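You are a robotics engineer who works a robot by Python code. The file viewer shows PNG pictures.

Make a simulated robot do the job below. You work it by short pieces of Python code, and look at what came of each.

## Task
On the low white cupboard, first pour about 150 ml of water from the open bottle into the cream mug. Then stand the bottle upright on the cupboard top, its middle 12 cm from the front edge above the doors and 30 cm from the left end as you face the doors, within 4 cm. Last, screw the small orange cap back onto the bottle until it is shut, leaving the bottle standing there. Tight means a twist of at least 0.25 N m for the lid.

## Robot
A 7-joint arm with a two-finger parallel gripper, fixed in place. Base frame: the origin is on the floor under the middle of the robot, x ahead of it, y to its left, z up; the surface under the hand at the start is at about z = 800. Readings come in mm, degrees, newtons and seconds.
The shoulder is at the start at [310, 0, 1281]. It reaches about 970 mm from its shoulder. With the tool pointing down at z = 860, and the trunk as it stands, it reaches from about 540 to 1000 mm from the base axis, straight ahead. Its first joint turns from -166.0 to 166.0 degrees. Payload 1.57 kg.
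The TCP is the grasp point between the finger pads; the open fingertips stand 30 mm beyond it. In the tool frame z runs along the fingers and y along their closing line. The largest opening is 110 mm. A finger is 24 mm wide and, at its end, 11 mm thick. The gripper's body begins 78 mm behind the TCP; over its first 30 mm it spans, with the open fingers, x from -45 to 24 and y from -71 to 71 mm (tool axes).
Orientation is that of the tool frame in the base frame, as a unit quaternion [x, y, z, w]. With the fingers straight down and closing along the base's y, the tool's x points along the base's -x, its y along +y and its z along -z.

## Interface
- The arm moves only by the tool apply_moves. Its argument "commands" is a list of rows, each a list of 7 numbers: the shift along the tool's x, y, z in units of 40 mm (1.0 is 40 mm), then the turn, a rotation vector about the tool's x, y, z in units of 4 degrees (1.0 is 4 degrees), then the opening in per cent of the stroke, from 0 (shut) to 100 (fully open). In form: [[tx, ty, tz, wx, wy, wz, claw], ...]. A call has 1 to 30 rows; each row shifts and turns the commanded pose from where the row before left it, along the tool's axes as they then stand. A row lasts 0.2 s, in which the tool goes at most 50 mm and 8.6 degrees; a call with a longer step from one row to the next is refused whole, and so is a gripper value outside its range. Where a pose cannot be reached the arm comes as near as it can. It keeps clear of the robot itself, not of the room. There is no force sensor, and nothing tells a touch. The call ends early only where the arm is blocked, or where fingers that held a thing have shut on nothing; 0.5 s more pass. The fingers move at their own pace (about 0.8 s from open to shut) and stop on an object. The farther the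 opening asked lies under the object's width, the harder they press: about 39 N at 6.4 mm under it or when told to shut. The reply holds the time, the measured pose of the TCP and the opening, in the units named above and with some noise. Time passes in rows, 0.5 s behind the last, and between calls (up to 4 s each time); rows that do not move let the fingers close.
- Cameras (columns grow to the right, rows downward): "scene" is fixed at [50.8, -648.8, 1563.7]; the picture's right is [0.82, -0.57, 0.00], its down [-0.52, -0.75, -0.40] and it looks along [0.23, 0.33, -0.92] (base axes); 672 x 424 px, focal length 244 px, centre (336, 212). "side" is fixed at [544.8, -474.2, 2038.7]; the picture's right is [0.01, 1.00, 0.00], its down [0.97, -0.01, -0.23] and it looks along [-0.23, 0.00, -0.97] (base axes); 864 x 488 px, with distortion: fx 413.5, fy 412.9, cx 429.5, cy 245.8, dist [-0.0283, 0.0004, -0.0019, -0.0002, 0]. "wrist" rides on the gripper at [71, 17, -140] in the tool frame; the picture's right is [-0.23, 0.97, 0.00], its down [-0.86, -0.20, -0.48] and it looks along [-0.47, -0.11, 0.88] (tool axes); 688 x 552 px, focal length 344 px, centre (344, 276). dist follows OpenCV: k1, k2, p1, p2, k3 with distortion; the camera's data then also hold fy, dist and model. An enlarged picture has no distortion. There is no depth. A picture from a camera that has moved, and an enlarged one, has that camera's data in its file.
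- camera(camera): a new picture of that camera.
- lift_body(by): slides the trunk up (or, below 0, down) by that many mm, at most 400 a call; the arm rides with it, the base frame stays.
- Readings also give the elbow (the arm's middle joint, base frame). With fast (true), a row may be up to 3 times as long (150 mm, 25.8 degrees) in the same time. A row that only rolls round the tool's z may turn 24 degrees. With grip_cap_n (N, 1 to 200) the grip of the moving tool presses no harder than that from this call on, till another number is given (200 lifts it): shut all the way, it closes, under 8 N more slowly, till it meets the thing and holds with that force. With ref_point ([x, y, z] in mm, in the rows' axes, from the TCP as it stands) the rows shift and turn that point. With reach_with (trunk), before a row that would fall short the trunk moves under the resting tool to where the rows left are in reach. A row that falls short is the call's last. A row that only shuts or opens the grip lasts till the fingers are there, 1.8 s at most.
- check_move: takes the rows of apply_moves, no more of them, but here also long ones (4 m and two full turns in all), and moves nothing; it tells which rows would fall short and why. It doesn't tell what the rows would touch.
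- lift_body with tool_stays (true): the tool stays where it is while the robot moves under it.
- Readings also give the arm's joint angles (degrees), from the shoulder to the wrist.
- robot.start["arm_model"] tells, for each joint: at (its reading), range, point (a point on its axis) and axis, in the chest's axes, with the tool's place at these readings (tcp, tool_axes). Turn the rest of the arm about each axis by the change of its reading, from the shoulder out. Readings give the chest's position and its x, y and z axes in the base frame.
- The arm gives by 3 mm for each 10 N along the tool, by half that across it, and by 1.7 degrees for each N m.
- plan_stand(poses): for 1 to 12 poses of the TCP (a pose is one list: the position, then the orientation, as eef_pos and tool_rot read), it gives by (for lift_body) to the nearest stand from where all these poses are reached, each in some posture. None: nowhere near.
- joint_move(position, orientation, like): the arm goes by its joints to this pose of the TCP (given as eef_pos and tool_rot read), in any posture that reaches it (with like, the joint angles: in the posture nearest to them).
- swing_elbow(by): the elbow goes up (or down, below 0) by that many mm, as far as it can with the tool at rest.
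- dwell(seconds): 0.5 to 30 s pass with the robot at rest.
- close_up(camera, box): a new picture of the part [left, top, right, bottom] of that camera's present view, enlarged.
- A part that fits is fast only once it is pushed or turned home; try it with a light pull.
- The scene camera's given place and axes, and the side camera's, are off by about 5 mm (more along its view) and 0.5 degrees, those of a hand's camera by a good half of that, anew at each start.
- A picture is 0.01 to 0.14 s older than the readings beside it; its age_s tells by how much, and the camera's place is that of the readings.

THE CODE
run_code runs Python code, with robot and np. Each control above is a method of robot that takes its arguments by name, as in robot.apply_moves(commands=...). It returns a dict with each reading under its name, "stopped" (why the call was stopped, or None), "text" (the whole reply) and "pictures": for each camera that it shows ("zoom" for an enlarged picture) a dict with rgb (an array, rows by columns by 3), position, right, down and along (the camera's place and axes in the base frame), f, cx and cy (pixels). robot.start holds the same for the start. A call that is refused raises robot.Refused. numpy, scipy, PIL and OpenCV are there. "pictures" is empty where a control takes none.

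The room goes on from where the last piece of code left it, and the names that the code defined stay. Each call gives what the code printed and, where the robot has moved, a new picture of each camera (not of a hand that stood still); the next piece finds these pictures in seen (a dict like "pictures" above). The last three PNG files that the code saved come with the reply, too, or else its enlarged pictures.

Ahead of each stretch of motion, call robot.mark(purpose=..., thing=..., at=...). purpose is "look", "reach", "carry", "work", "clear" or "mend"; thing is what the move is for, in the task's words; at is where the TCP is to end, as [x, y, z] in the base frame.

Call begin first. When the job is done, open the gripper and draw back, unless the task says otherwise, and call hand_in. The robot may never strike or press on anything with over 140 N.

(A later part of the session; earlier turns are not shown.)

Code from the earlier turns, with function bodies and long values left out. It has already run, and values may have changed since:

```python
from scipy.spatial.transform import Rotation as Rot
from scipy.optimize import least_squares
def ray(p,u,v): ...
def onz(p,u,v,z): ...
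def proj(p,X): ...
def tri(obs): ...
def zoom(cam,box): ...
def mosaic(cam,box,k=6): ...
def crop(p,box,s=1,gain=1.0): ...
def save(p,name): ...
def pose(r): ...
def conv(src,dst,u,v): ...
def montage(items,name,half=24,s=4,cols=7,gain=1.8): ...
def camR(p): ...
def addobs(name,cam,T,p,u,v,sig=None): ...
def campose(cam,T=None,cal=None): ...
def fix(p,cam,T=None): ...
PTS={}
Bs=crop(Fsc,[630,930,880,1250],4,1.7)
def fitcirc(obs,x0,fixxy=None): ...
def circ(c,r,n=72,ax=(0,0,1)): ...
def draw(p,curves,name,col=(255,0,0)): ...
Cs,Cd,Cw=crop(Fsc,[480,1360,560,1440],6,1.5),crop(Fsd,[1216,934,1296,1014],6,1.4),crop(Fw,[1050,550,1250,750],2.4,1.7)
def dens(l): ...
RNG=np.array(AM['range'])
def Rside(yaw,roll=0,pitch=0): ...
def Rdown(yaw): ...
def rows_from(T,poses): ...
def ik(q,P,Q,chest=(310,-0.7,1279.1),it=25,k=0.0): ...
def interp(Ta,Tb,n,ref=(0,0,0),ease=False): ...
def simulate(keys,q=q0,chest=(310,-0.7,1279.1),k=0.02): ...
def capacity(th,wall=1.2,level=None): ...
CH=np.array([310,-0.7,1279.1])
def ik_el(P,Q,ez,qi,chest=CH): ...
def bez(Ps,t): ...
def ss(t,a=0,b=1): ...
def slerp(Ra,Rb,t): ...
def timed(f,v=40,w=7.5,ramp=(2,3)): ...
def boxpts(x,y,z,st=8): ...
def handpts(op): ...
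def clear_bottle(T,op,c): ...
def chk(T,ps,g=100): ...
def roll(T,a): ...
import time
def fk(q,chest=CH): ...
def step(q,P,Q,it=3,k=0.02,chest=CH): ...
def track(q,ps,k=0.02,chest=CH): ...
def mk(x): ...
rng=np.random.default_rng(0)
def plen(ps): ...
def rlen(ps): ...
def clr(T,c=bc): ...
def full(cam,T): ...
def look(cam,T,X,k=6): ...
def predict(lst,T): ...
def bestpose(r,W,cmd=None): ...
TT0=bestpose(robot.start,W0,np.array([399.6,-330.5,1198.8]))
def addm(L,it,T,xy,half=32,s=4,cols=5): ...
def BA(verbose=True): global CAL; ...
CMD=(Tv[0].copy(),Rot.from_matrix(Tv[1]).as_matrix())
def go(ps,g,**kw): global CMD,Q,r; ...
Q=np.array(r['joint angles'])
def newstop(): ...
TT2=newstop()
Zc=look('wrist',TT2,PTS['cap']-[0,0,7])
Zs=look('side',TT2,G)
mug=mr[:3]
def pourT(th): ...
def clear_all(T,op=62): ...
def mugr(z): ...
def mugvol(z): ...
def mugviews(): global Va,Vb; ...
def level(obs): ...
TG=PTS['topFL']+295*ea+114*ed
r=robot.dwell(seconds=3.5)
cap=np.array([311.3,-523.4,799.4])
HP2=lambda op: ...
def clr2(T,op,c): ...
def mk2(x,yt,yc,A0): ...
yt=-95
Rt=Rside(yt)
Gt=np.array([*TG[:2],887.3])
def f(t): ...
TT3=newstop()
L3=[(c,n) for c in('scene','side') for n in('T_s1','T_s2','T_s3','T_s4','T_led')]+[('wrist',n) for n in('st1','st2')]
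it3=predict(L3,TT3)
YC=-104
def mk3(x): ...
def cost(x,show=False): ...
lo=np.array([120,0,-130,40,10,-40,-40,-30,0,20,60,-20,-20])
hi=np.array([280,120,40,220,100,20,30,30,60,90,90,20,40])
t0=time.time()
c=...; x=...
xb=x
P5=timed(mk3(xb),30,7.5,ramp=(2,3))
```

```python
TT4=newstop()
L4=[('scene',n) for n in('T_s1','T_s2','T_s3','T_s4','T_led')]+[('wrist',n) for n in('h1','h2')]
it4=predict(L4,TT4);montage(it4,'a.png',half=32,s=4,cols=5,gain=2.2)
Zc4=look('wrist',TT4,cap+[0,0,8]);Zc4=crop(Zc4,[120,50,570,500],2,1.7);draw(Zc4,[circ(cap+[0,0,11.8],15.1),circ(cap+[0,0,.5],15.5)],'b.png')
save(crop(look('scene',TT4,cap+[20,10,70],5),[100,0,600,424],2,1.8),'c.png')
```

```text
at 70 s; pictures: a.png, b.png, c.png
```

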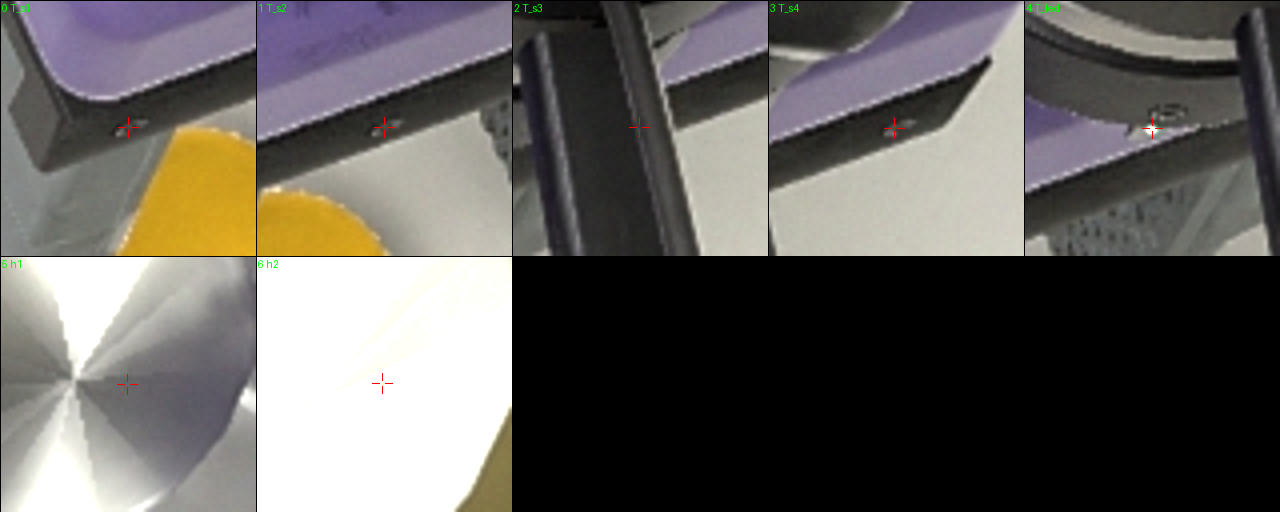

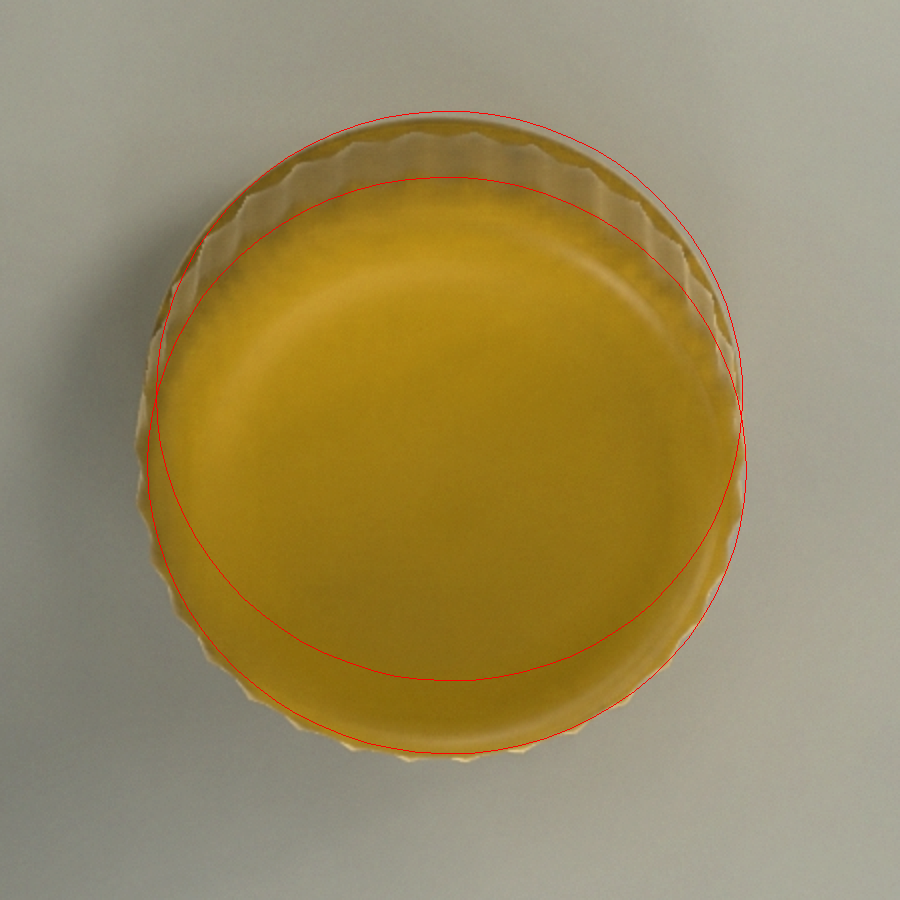

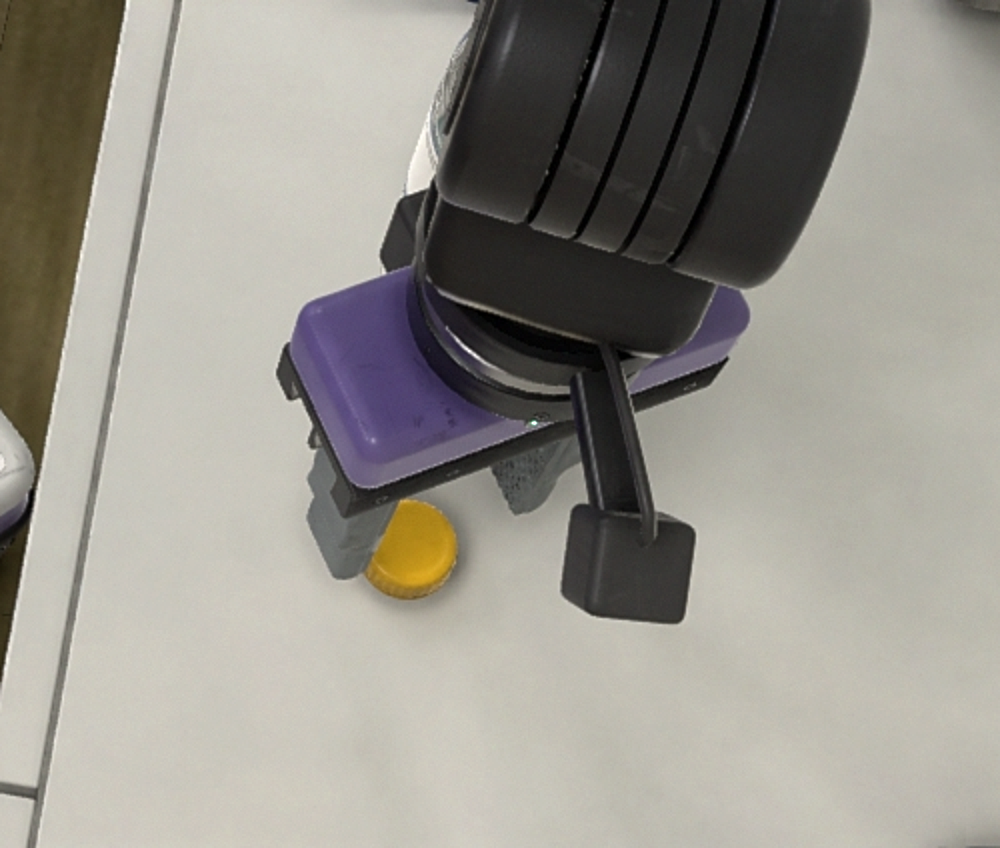

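```python
addm(L4,it4,TT4,[(131,128),(386,128),None,(899,127),(1152,129),(75,381),None])
BA(['mouth','cap','topFL','seamB'])
ct=fitcirc([(fix(Cs,'scene'),[(240,64),(330,88),(400,160),(420,230),(160,85)]),(fix(Cd,'side'),[(240,55),(140,88),(350,97),(75,170),(410,180)]),(fix(Cw,'wrist',TT0),[(56,200),(100,95),(75,295),(150,380),(240,415)]),(fix(Zc4,'wrist',TT4),[(136,500),(172,610),(248,700),(350,750),(465,761),(578,734),(670,667),(728,570),(741,510)])],[311,-521,810,15])
cb=fitcirc([(fix(Cs,'scene'),[(60,260),(90,345),(160,408),(250,427),(330,400)]),(fix(Cd,'side'),[(240,447),(140,415),(345,410),(80,350)]),(fix(Cw,'wrist',TT0),[(424,260),(400,165),(330,88),(250,55),(400,355)]),(fix(Zc4,'wrist',TT4),[(160,305),(210,222),(300,151),(440,116),(580,148),(680,232),(725,315)]),(fix(Zc,'wrist',TT2),[(400,396),(450,404),(510,407),(580,399),(630,378),(649,350)])],[311,-521,798,15])
print(ct,cb,TT4[0]-CMD[0])
cap=np.array([*(ct[0][:2]+cb[0][:2])/2,PTS['topFL'][2]]);GC=cap+[0,0,32.2];print(GC)
assert abs(cb[0][2]-cap[2])<2.5 and np.linalg.norm(GC-[311.3,-523.4,831.6])<1.5
a=CMD[0].copy();R=CMD[1]
go([(a+(GC-a)*s,R) for s in(0.2,0.5,0.78,0.94,1)],[45,42,40,40,40])
TT5=newstop();Zc5=crop(look('wrist',TT5,cap+[0,0,8],4),[0,0,688,552],1.5,1.7);draw(Zc5,[circ(ct[0][:3],ct[0][3]),circ(cb[0][:3],cb[0][3])],'a.png')
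```

```text
scene [-0.01  1.63 -3.24 -0.08  0.56 -0.26] [1.12 1.68 1.42 0.12 0.09 0.08]
side [ 0.14 -0.19 -1.8  -0.24 -0.25 -0.1 ] [1.94 2.18 2.31 0.11 0.1  0.08]
wrist [ 4.1   5.53  2.55 -0.25  0.04  0.22] [0.19 0.48 0.64 0.1  0.07 0.08]
[[ 0.57 -0.17  0.18 -0.01  0.01  0.03]
 [-0.01 -0.03 -0.53  0.05 -0.05  0.03]
 [-0.47  0.06 -0.37  0.04  0.    0.03]
 [ 0.29  0.25  0.41 -0.06  0.02 -0.02]
 [-0.33 -0.06  0.24 -0.03 -0.01 -0.01]]
cap [ 311.06 -523.    811.85] [0.64 0.69 1.41] [0.5, 0.4, 0.3]
mouth [ 484.31 -478.68 1011.71] [0.51 0.64 0.65] [0.2, 0.6, 0.6]
seamB [ 789.72 -462.21  798.93] [1.27 0.92 1.68] [0.3, 0.3]
topFL [ 520.   -168.47  798.9 ] [0.91 1.17 1.67] [0.5, 0.4]
(array([ 311.4 , -523.26,  811.87,   15.23]), 0.19) (array([ 311.34, -523.39,  800.17,   15.61]), 0.15) [-0.18  0.64  0.65]
[ 311.37 -523.32  831.1 ]
t 71.3 stopped None pos [ 310.8 -522.1  832. ] err [-0.57  1.22  0.9 ] rot err [-0.04 -0.32 -0.03] open 43.7 q [ 49.3  83.8 115.1  90.4 -83.3 -65.3 141.4] elbow [529.7, -308.1, 1221.4] chest [310.5, -0.2, 1278.8]
at 71 s; pictures: scene, wrist, side, a.png
```

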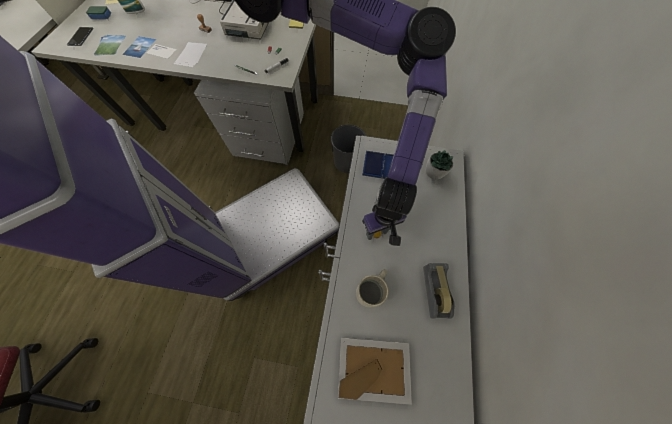

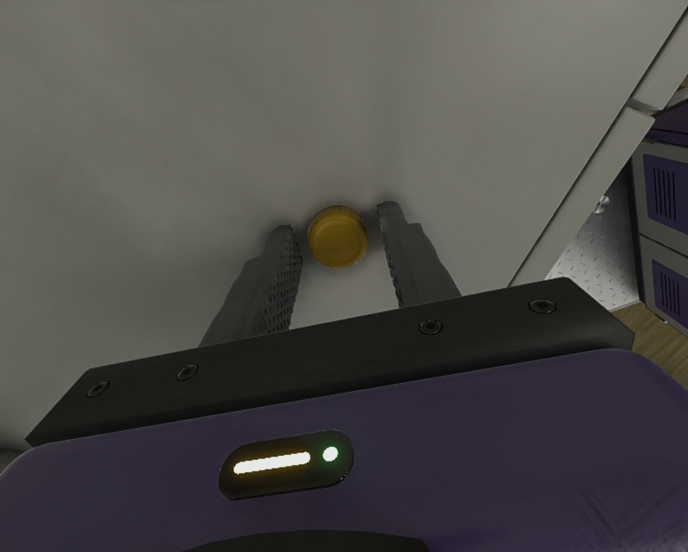

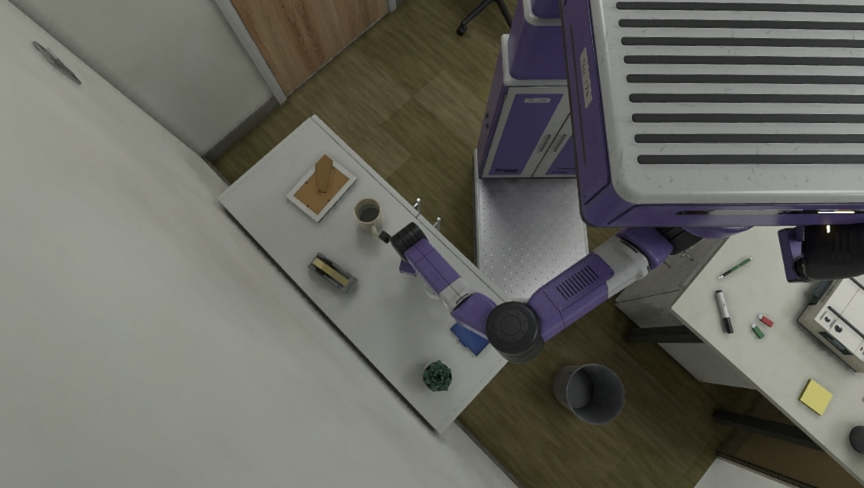

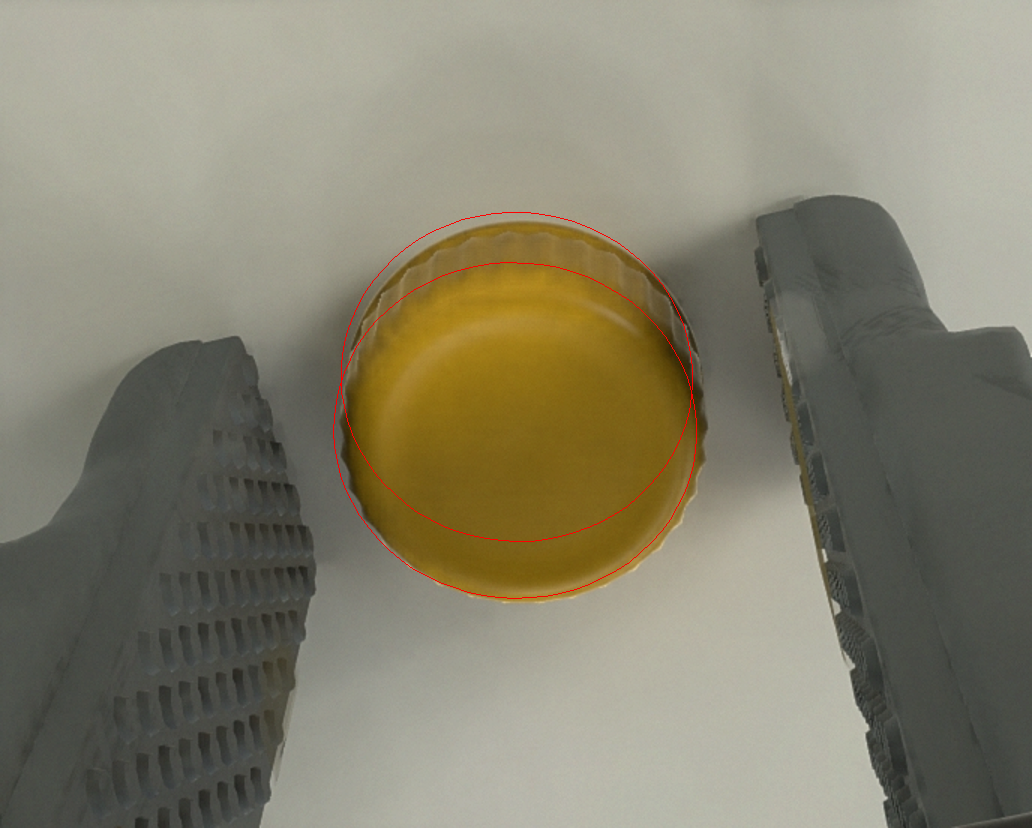

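```python
TI=(np.zeros(3),np.eye(3))
def fitR(p,l,R_,z0):
    def res(z): return [np.linalg.norm(onz(p,u_,v_,z[2])[:2]-z[:2])-R_ for u_,v_ in l]+[(z[2]-z0)*0.1]
    s=least_squares(res,[0,0,z0]);return s.x,round(float(np.std(s.fun)),2)
Zt=fix(Zc5,'wrist',TI)
a1=fitR(Zt,[(342,440),(353,497),(388,550),(440,587),(505,602),(575,597),(638,569),(682,524),(705,462),(707,430)],15.23,19.6)
a2=fitR(Zt,[(365,320),(400,272),(455,235),(525,221),(595,236),(650,272),(686,320)],15.61,31.3);print(a1,a2)
if abs(a1[0][0])<1.0:
    go([CMD],0,grip_cap_n=200)
    Zc6=crop(look('wrist',TI,[0,0,24],4),[0,0,688,552],1.5,1.7);draw(Zc6,[circ([0,0,19.6],15.23),circ([0,0,31.3],15.61)],'a.png')
```

```text
(array([ 0.49,  0.21, 18.51]), 0.1) (array([-0.3 ,  0.04, 31.64]), 0.05)
t 72.6 stopped None pos [ 310.6 -522.2  831.9] err [-0.77  1.12  0.8 ] rot err [ 0.   -0.   -0.19] open 30.4 q [ 49.1  83.8 115.1  90.7 -82.8 -65.1 141.1] elbow [532.6, -305.8, 1219.3] chest [310.5, -0.2, 1278.7]
at 73 s; pictures: scene, wrist, side, a.png
```

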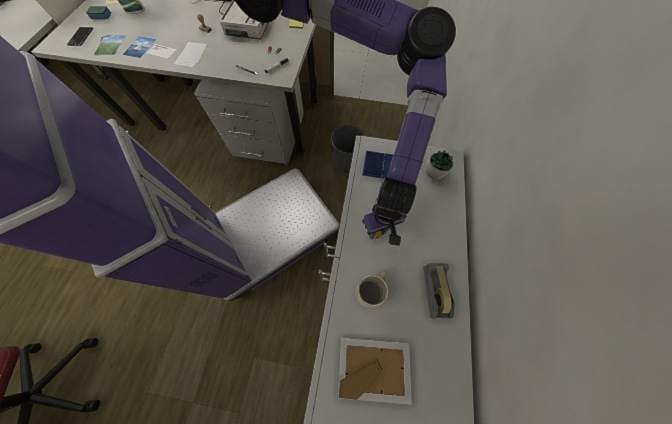

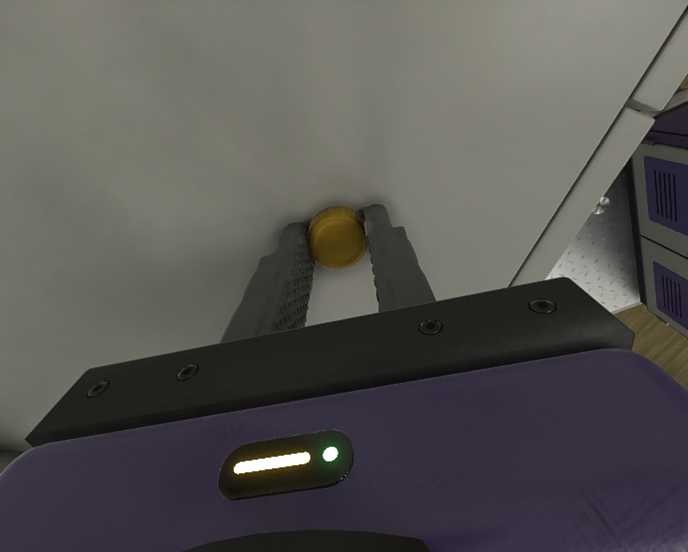

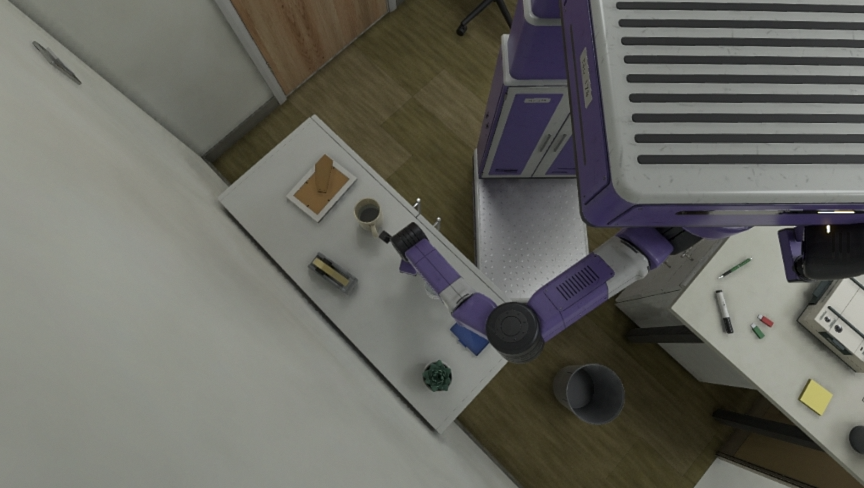

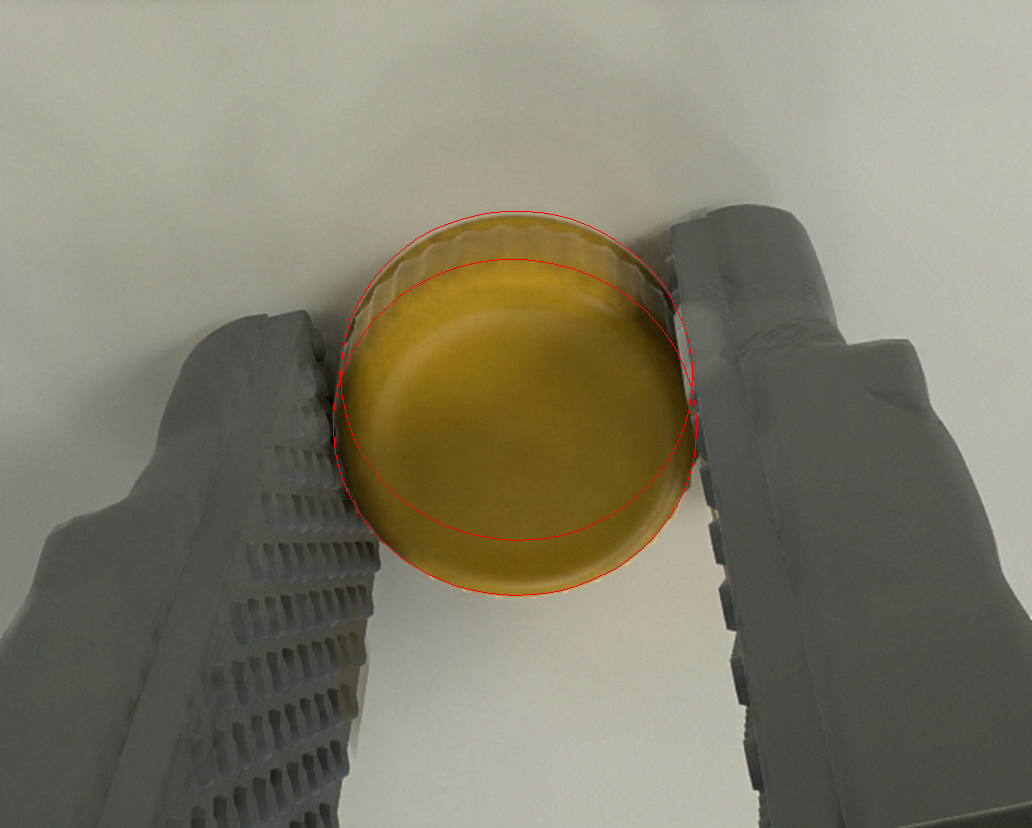

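```python
bm=TT3[0]+TT3[1]@(TT2[1].T@(PTS['mouth']-TT2[0])*[1,0,1]);print('mouth expected',bm)
H0=np.array([bm[0],bm[1],1080.]);a=CMD[0].copy()
def mk6(Y):
    n=23;w=np.r_[np.zeros(5),0.3,0.6,0.85,np.ones(12),0.8,0.5,0.2];w=np.cumsum(w)/w.sum();out=[]
    for i in range(n):
        t=(i+1)/n;s=ss(t,0.42,1);out.append((np.r_[a[:2]+(H0[:2]-a[:2])*s,a[2]+(1086-a[2])*ss(t,0,0.62)-6*ss(t,0.7,1)],Rdown(YC+(Y-YC)*w[i])))
    return out
Y0=200
for _ in range(3): qs=track(Q,mk6(Y0),k=0);Y0+=qs[-1,6]+165
P6=mk6(Y0);qs=track(Q,P6,k=0);cl=[clear_bottle(T,31,bm)[0] for T in P6];print(Y0,qs[-1],cl)
c=chk(CMD,P6+[(H0-[0,0,45],Rdown(Y0))]+[(H0-[0,0,55],Rdown(Y0-y)) for y in(110,220,325)],0);print(c)
if c.startswith('every') and min(cl)>=14:
    robot.mark(purpose='carry',thing='small orange cap to the bottle',at=[float(x) for x in H0-[0,0,45]])
    go(P6,0,fast=True)
    TT6=newstop()
    Zw6=crop(look('wrist',TT6,bm+[0,0,12],4),[0,0,688,552],1.5,1.7);draw(Zw6,[circ(bm,12.4),circ(bm-[0,0,12.6],16),circ(TT6[0]+TT6[1]@[0,0,31.3],15.6)],'a.png')
    Zs6=crop(look('scene',TT6,bm+[0,0,10]),[236,112,436,312],5,1.7);draw(Zs6,[circ(bm,12.4),circ(bm-[0,0,12.6],16),circ(TT6[0]+TT6[1]@[0,0,31.3],15.6)],'b.png')
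```

```text
mouth expected [ 391.58 -458.19 1013.07]
221.08846583550556 [  39.09  132.06  123.97  111.96 -127.17  -50.57 -164.98] [15, 22, 28, 34, 36, 36, 32, 45, 56, 54, 57, 64, 69, 59, 47, 41, 40, 39, 38, 37, 36, 35, 34]
would fall short: row 24 (row 24: the arm would meet the robot's body; short by 45.0 mm and 3.0 degrees; another posture of the arm reaches the last pose; with reach_with
at 73 s; pictures: scene, wrist, side
```

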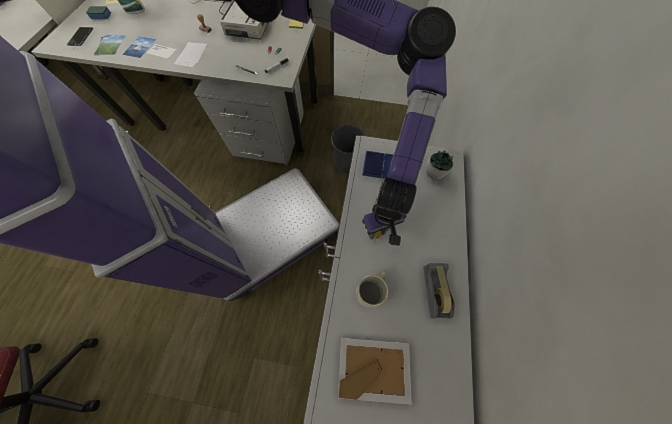

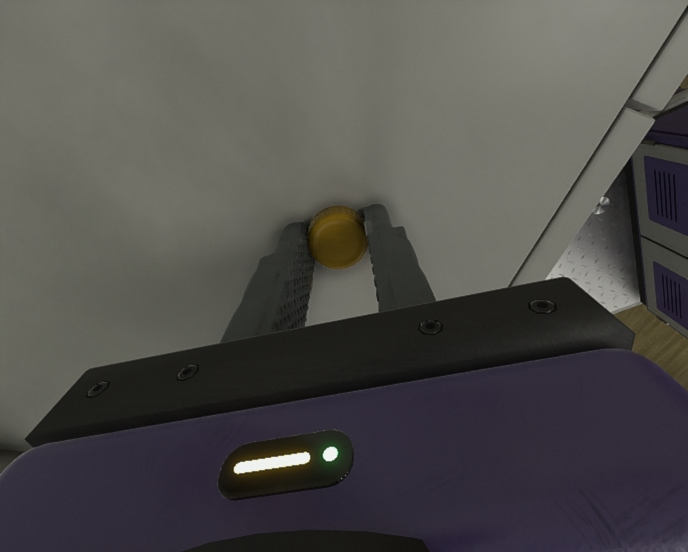

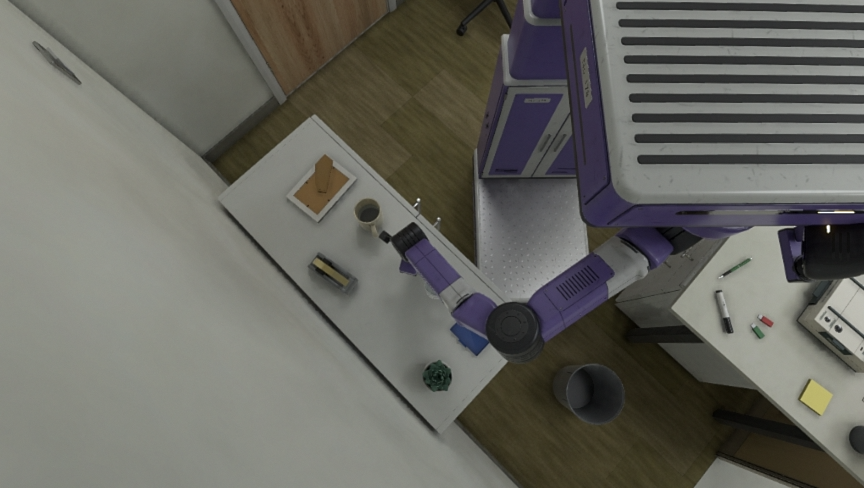

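```python
UP=130
def mk6(Y,a):
    n=19;w=np.r_[0.3,0.6,0.85,np.ones(13),0.8,0.5,0.2];w=np.cumsum(w)/w.sum();out=[]
    for i in range(n):
        t=(i+1)/n;s=ss(t,0.33,1);out.append((np.r_[a[:2]+(H0[:2]-a[:2])*s,a[2]+(H0[2]-a[2])*ss(t,0,0.6)],Rdown(YC+(Y-YC)*w[i])))
    return out
a=CMD[0]+[0,0,UP];Y0=210
for _ in range(3): qs=track(Q,mk6(Y0,a),k=0,chest=CH+[0,0,UP]);Y0+=qs[-1,6]+163
P6=mk6(Y0,a);qs=track(Q,P6,k=0,chest=CH+[0,0,UP]);cl=[clear_bottle(T,31,bm)[0] for T in P6];print(Y0,qs[-1],cl)
nxt=[(H0-[0,0,45],Rdown(Y0))]+[(H0-[0,0,55],Rdown(Y0-y)) for y in(110,220,320,330,340,350,360)]
print(chk((a,CMD[1]),P6+nxt,0));print(chk((a,CMD[1]),P6+[(H0-[0,0,45],Rdown(Y0+y)) for y in(0,3,6,9,12,15,20)],0))
print(track(qs[-1],[(H0-[0,0,50],Rdown(Y0-y)) for y in range(0,361,10)],k=0,chest=CH+[0,0,UP])[::6])
```

```text
202.54922756203354 [  28.88   86.68  100.99  110.69  -82.96  -80.93 -163.  ] [45, 43, 45, 53, 55, 56, 61, 66, 66, 55, 44, 36, 34, 34, 34, 34, 34, 34, 34]
would fall short: row 26, 27 (row 26: joint 7 at its end (1 is at the shoulder); short by 2.0 mm and 12.0 degrees; another posture of the arm reaches the last pose; with 
every row is in reach
[[  29.51   82.73  105.39  108.22  -78.07  -77.84 -162.53]
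 [  30.65   86.47  108.57  108.22  -80.55  -73.57 -103.36]
 [  31.72   89.42  111.17  108.21  -82.54  -70.12  -43.89]
 [  32.67   91.73  113.28  108.2   -84.14  -67.36   15.77]
 [  33.49   93.54  114.98  108.2   -85.41  -65.18   75.55]
 [  34.16   94.94  116.34  108.2   -86.42  -63.45  135.41]
 [  34.71   96.03  117.42  108.21  -87.22  -62.1   195.32]]
at 73 s; pictures: scene, wrist, side
```

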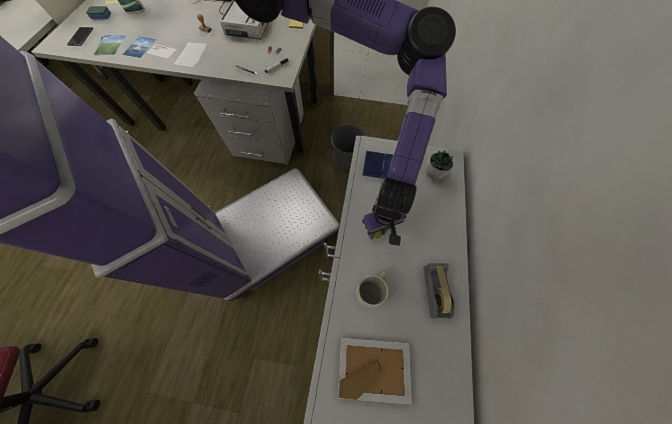

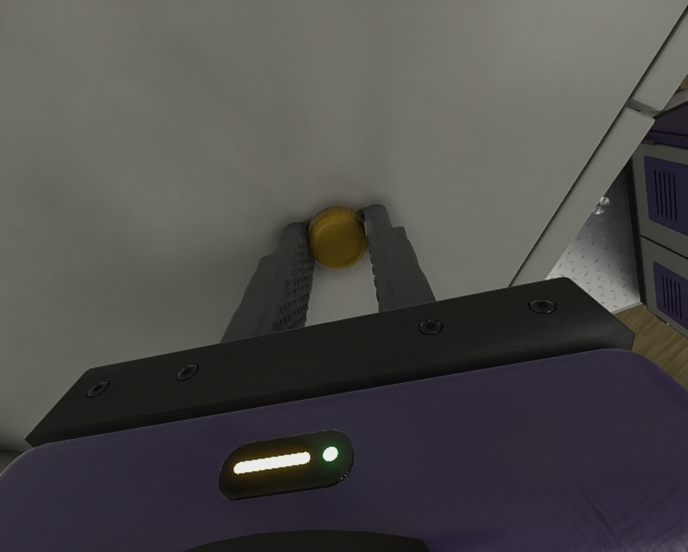

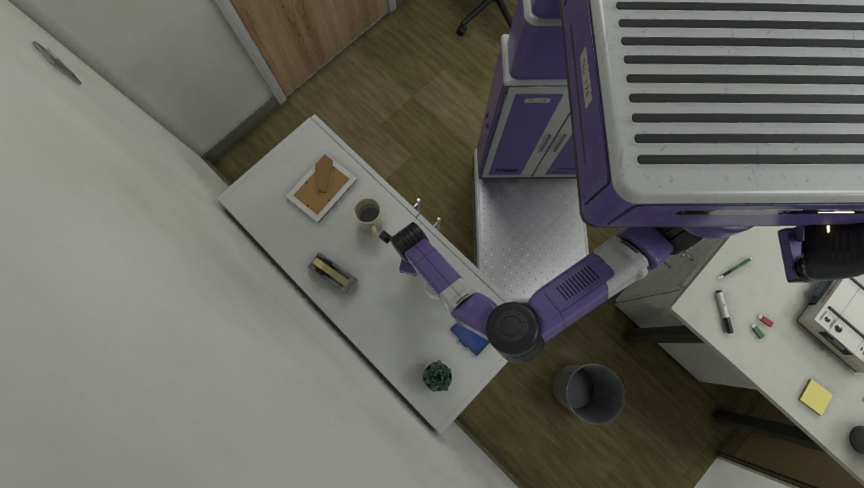

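```python
robot.mark(purpose='carry',thing='small orange cap to the bottle',at=[float(x) for x in H0-[0,0,45]])
r=robot.lift_body(by=UP);print(r['text'])
CMD=(CMD[0]+[0,0,UP],CMD[1]);assert np.linalg.norm(np.array(r['eef_pos'])-CMD[0])<5 and r['opening']>27
Y0=207;P6=mk6(Y0,CMD[0]);c=chk(CMD,P6,0);print(c)
if c.startswith('every'):
    go(P6,0,fast=True)
    TT6=newstop();bm[2]=1012
    Zw6=crop(look('wrist',TT6,bm+[0,0,12],4),[0,0,688,552],1.5,1.7);draw(Zw6,[circ(bm,12.4),circ(bm-[0,0,12.6],16),circ(TT6[0]+TT6[1]@[0,0,31.3],15.6)],'a.png')
    Zs6=crop(look('scene',TT6,bm+[0,0,10]),[236,112,436,312],5,1.7);draw(Zs6,[circ(bm,12.4),circ(bm-[0,0,12.6],16),circ(TT6[0]+TT6[1]@[0,0,31.3],15.6)],'b.png')
```

```text
time_s: 74.8
eef_pos: [311.5, -522.7, 959.7]
tool_rot: [-0.617, 0.787, 0.0, 0.0]
opening: 30.4
joint angles: [49.1, 83.7, 115.2, 90.8, -82.7, -65.0, 141.0]
elbow: [531.9, -307.5, 1351.4]
trunk travel left (down, up): [-586.0, 24.0]
chest position: [310.6, -1.0, 1408.5]
chest axes: [[1.0, 0.0, -0.0004], [0.0, 1.0, 0.0009], [0.0004, -0.0009, 1.0]]
every row is in reach
t 78.9 stopped None pos [ 391.4 -459.1 1079.6] err [-0.18 -0.91 -0.4 ] rot err [-0.3   0.28  0.18] open 30.4 q [  28.8   85.6  100.1  110.7  -82.5  -82.  -167.2] elbow [621.9, -217.2, 1374.9] chest [311.1, -1.0, 1410.5]
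at 79 s; pictures: scene, wrist, side, a.png, b.png
```

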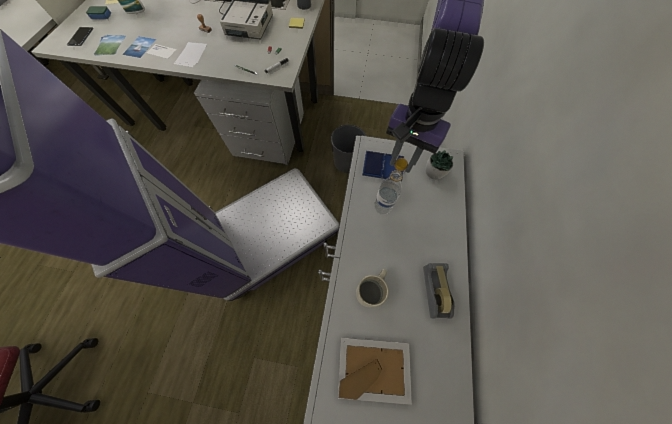

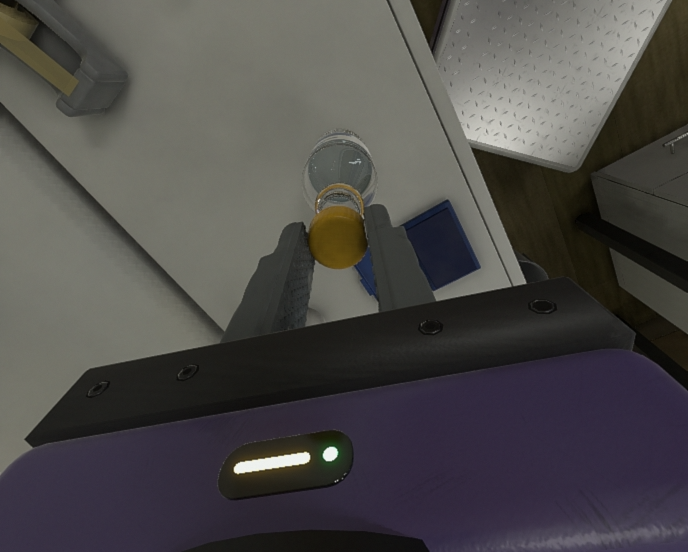

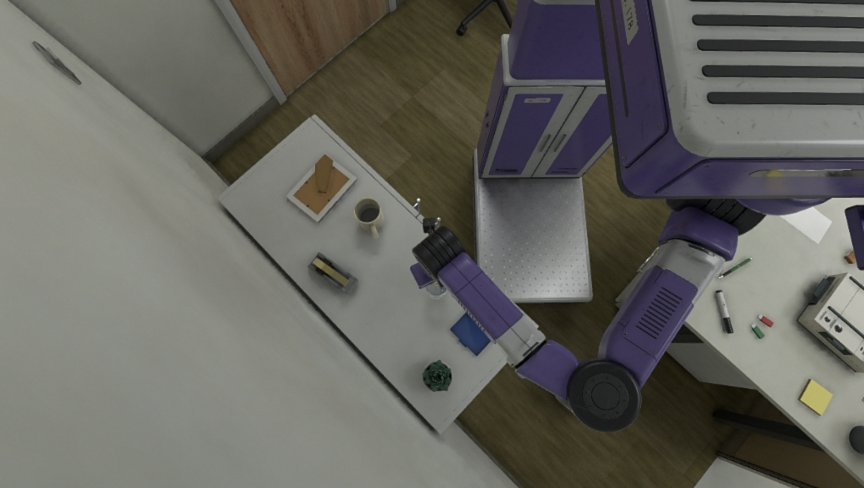

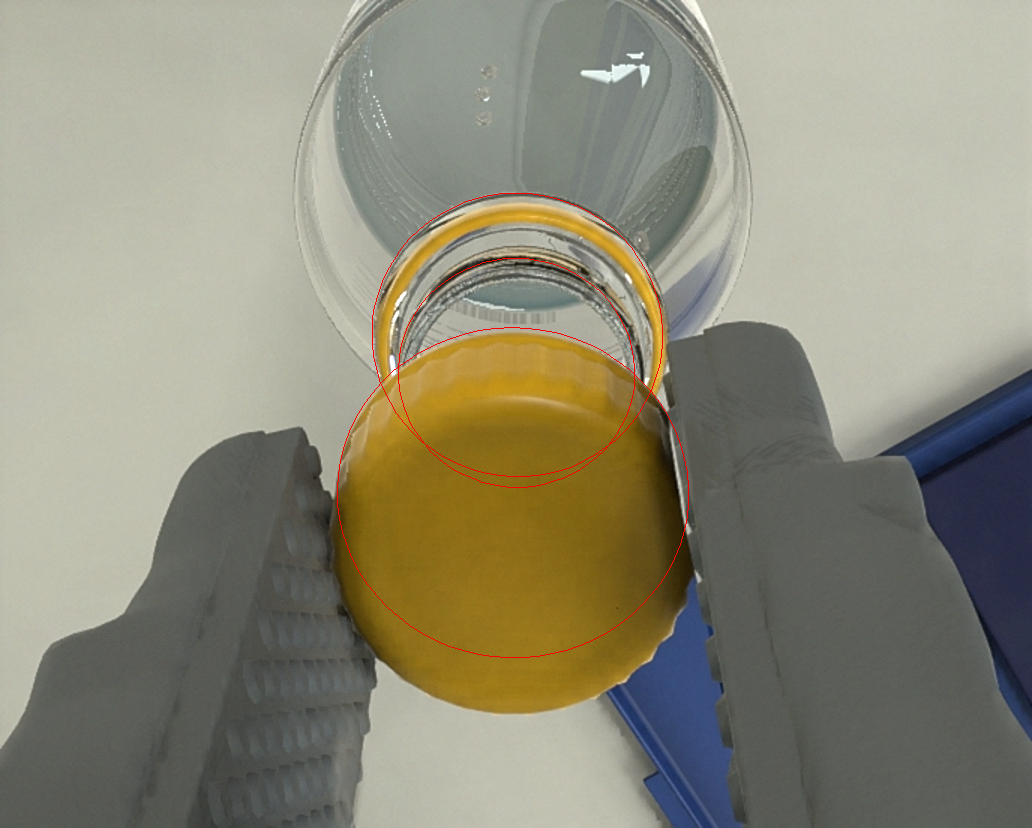

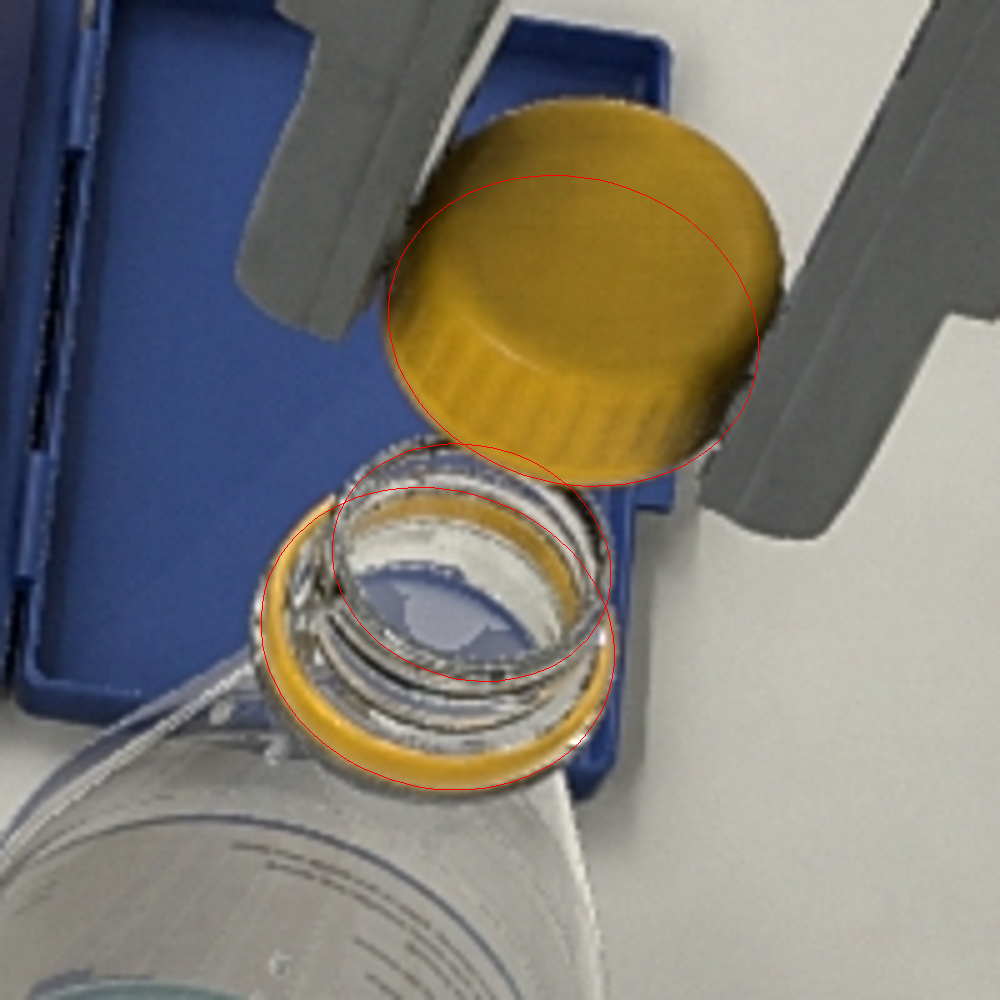

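```python
L6=[('scene',n) for n in('T_s1','T_s2','T_s3','T_s4','T_led')]+[('wrist',n) for n in('tp1','tp2','ink1','ink2')]
it6=predict(L6,TT6);montage(it6,'a.png',half=32,s=4,cols=5,gain=2.2)
Bs2=fix(Bs,'scene');m0=PTS['mouth']
draw(crop(Bs2,[560,40,960,440],2.3),[circ(m0,12.4),circ(m0-[0,0,12.6],16)],'b.png')
REF=crop(look('scene',TT6,bm-[0,0,90]),[216,32,456,392],3,1.7);draw(REF,[circ([*bm[:2],804.5],30.8)],'c.png')
```

```text
at 79 s; pictures: a.png, b.png, c.png
```

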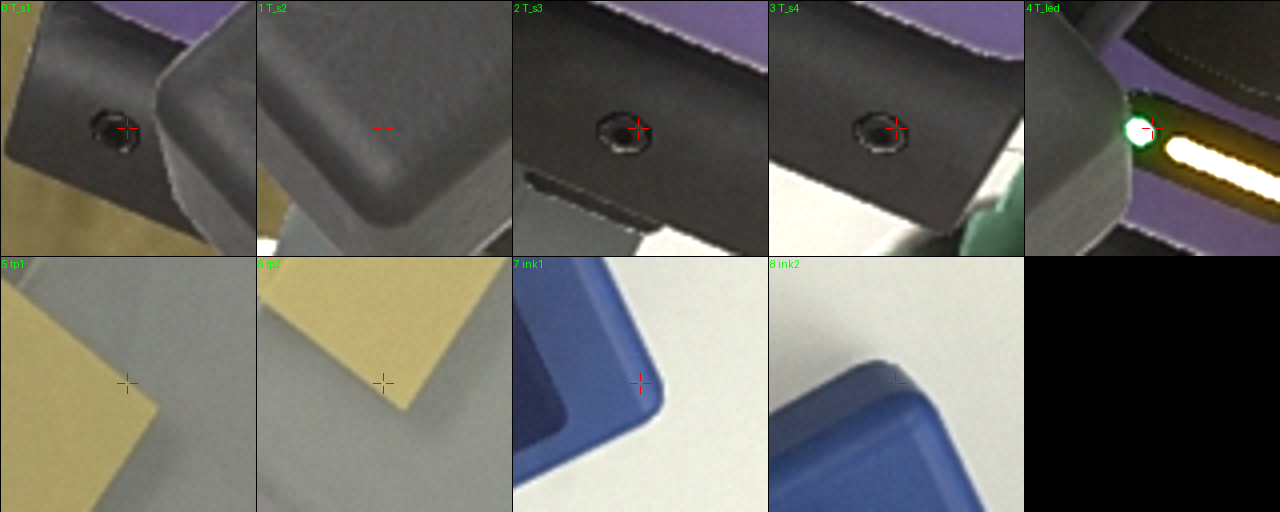

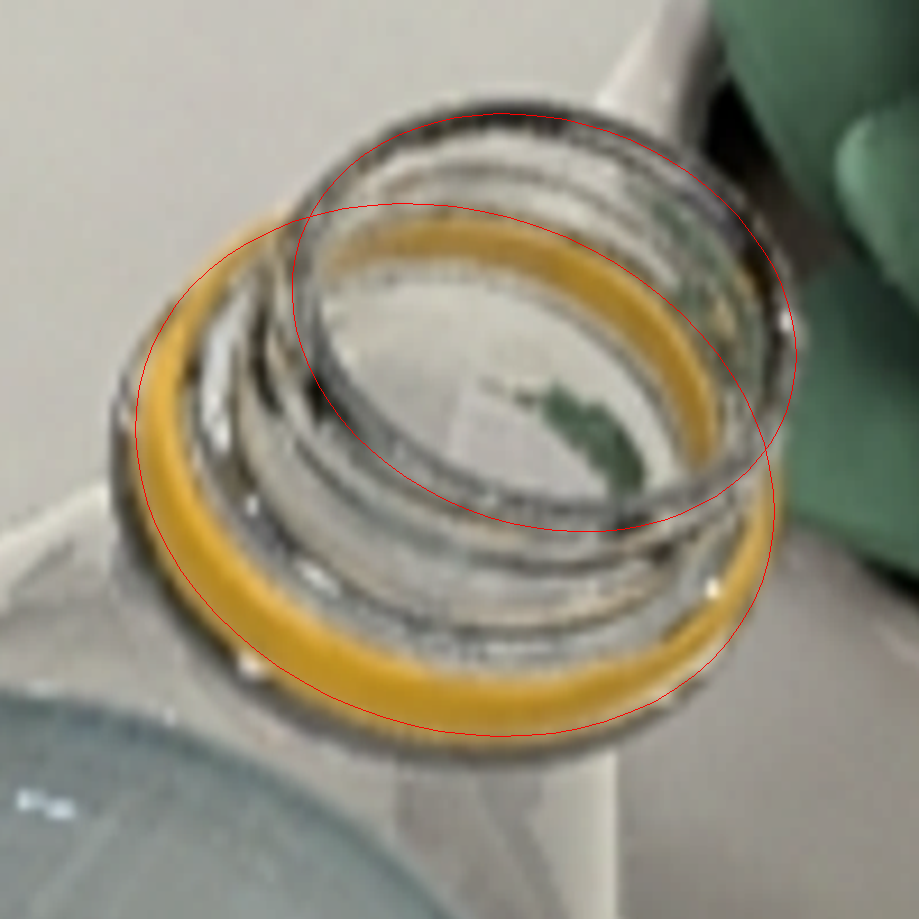

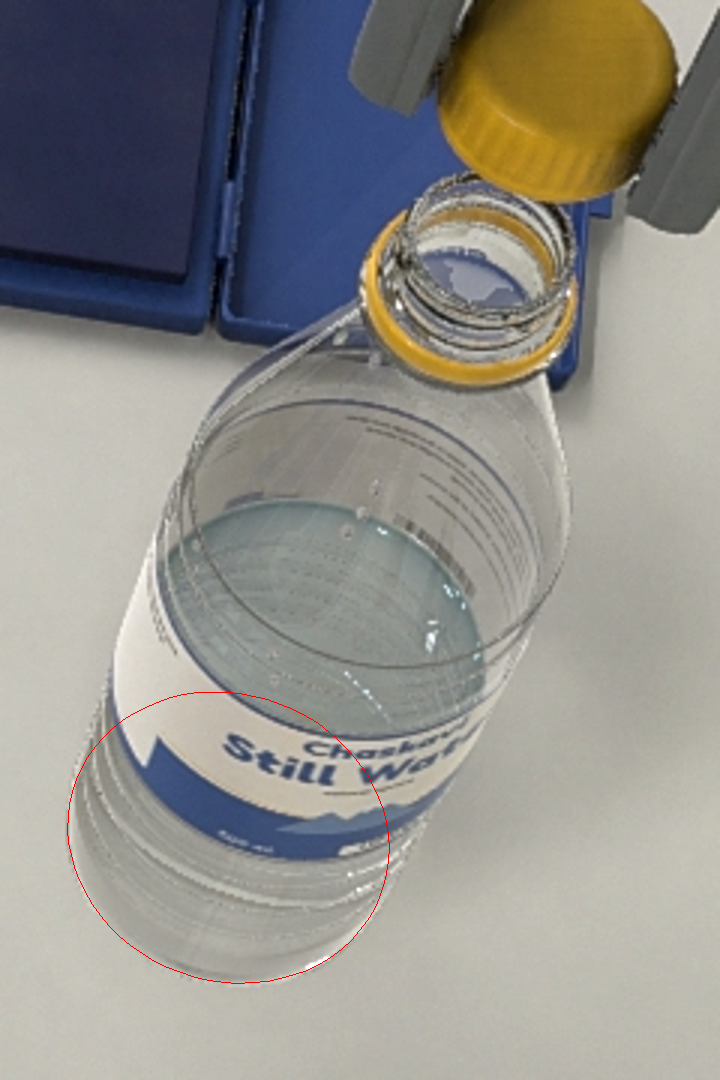

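```python
addm(L6,it6,TT6,[(116,131),None,(625,132),(881,132),(1140,131),(159,407),(404,410),None,None])
BA(['mouth','cap','topFL'])
Zs6=fix(Zs6,'scene');Zw6=fix(Zw6,'wrist',TT6);REF=fix(REF,'scene')
def fitZ(p,l,z):
    s=least_squares(lambda x:[np.linalg.norm(onz(p,u_,v_,z)[:2]-x[:2])-x[2] for u_,v_ in l],[391,-458,14]);return s.x,round(float(np.std(s.fun)),2)
ms=fitZ(Zs6,[(330,550),(345,487),(390,448),(450,436),(590,515),(610,570),(585,643),(530,677),(470,680),(400,655),(350,605)],1012)
mw=fitZ(Zw6,[(416,352),(440,312),(480,286),(520,280),(570,291),(607,323),(625,360)],1011.7)
capb=TT6[0]+TT6[1]@[-0.2,0,31.5]
cs=fitZ(Zs6,[(381,310),(392,365),(440,432),(520,477),(600,487),(670,472),(720,440)],capb[2])
print(ms,mw,cs,capb,TT6[0]-CMD[0])
print('water left',fitcirc([(REF,[(170,560),(220,515),(300,499),(390,520),(460,580),(485,660)])],[391,-458,885,30],bm[:2]))
off=np.mean([ms[0][:2]-cs[0][:2],ms[0][:2]-capb[:2],mw[0][:2]-capb[:2]],0);print(off);assert np.linalg.norm(off)<2
AX=CMD[0][:2]+off;a=CMD[0].copy();b=np.r_[AX,1046.];R=CMD[1]
go([(a+(b-a)*s,R) for s in(0.25,0.6,0.87,1)],0)
def capviews():
    global TW,Zw,Zs
    TW=bestpose(r,robot.camera(camera='wrist')['pictures']['wrist'])
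    Zw=crop(look('wrist',TI,[0,0,40],4),[0,0,688,552],1.5,1.7);save(Zw,'a.png')
    Zs=crop(look('scene',None,bm+[0,0,10]),[236,112,436,312],5,1.7);draw(Zs,[circ(bm-[0,0,12.6],16)],'b.png')
capviews();draw(Zs,[circ([*ms[0][:2],1012-12.6],16),circ([*ms[0][:2],1014.5],15.6)],'b.png');draw(Zw,[circ([0,0,31.5],15.6),circ([0,0,46.6],16)],'a.png')
```

```text
scene [ 0.67  1.7  -3.46 -0.07  0.51 -0.28] [1.06 1.56 1.4  0.11 0.09 0.07]
side [ 0.05  0.3  -1.91 -0.22 -0.25 -0.14] [1.91 2.16 2.3  0.11 0.09 0.08]
wrist [ 4.1   5.5   2.43 -0.25  0.02  0.19] [0.19 0.47 0.61 0.09 0.06 0.08]
[[ 0.87 -0.18  0.19 -0.06  0.03  0.01]
 [ 0.09 -0.09 -0.55  0.04 -0.06  0.03]
 [-0.37  0.05 -0.42  0.04 -0.01  0.03]
 [ 0.37  0.2   0.38 -0.06  0.01 -0.02]
 [-0.21 -0.07  0.37 -0.04 -0.01 -0.01]
 [ 0.   -0.   -0.   -0.   -0.   -0.  ]
 [-0.68  0.16 -0.05  0.09  0.01  0.01]]
cap [ 311.21 -523.01  811.91] [0.62 0.65 1.4 ] [0.5, 0.4, 0.3]
mouth [ 484.5  -478.64 1011.75] [0.5  0.59 0.63] [0.2, 0.6, 0.6]
topFL [ 519.94 -168.33  798.99] [0.9  1.15 1.66] [0.5, 0.5]
(array([ 391.97, -457.79,   12.63]), 0.28) (array([ 392.08, -457.67,   11.42]), 0.04) (array([ 391.15, -458.07,   15.92]), 0.04) [ 390.41 -458.23 1048.76] [-1.17 -0.15  0.26]
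water left (array([  391.  , -5812.37,   884.22,    29.59]), 0.37)
[1.34 0.42]
t 80.0 stopped None pos [ 394.1 -457.4 1045.1] err [ 1.18  0.37 -0.9 ] rot err [-0.14  0.08  0.04] open 30.4 q [  29.    83.5  103.6  109.3  -79.3  -79.5 -167.1] elbow [620.9, -214.3, 1359.6] chest [310.8, -1.6, 1409.3]
at 80 s; pictures: scene, wrist, side, b.png, a.png
```

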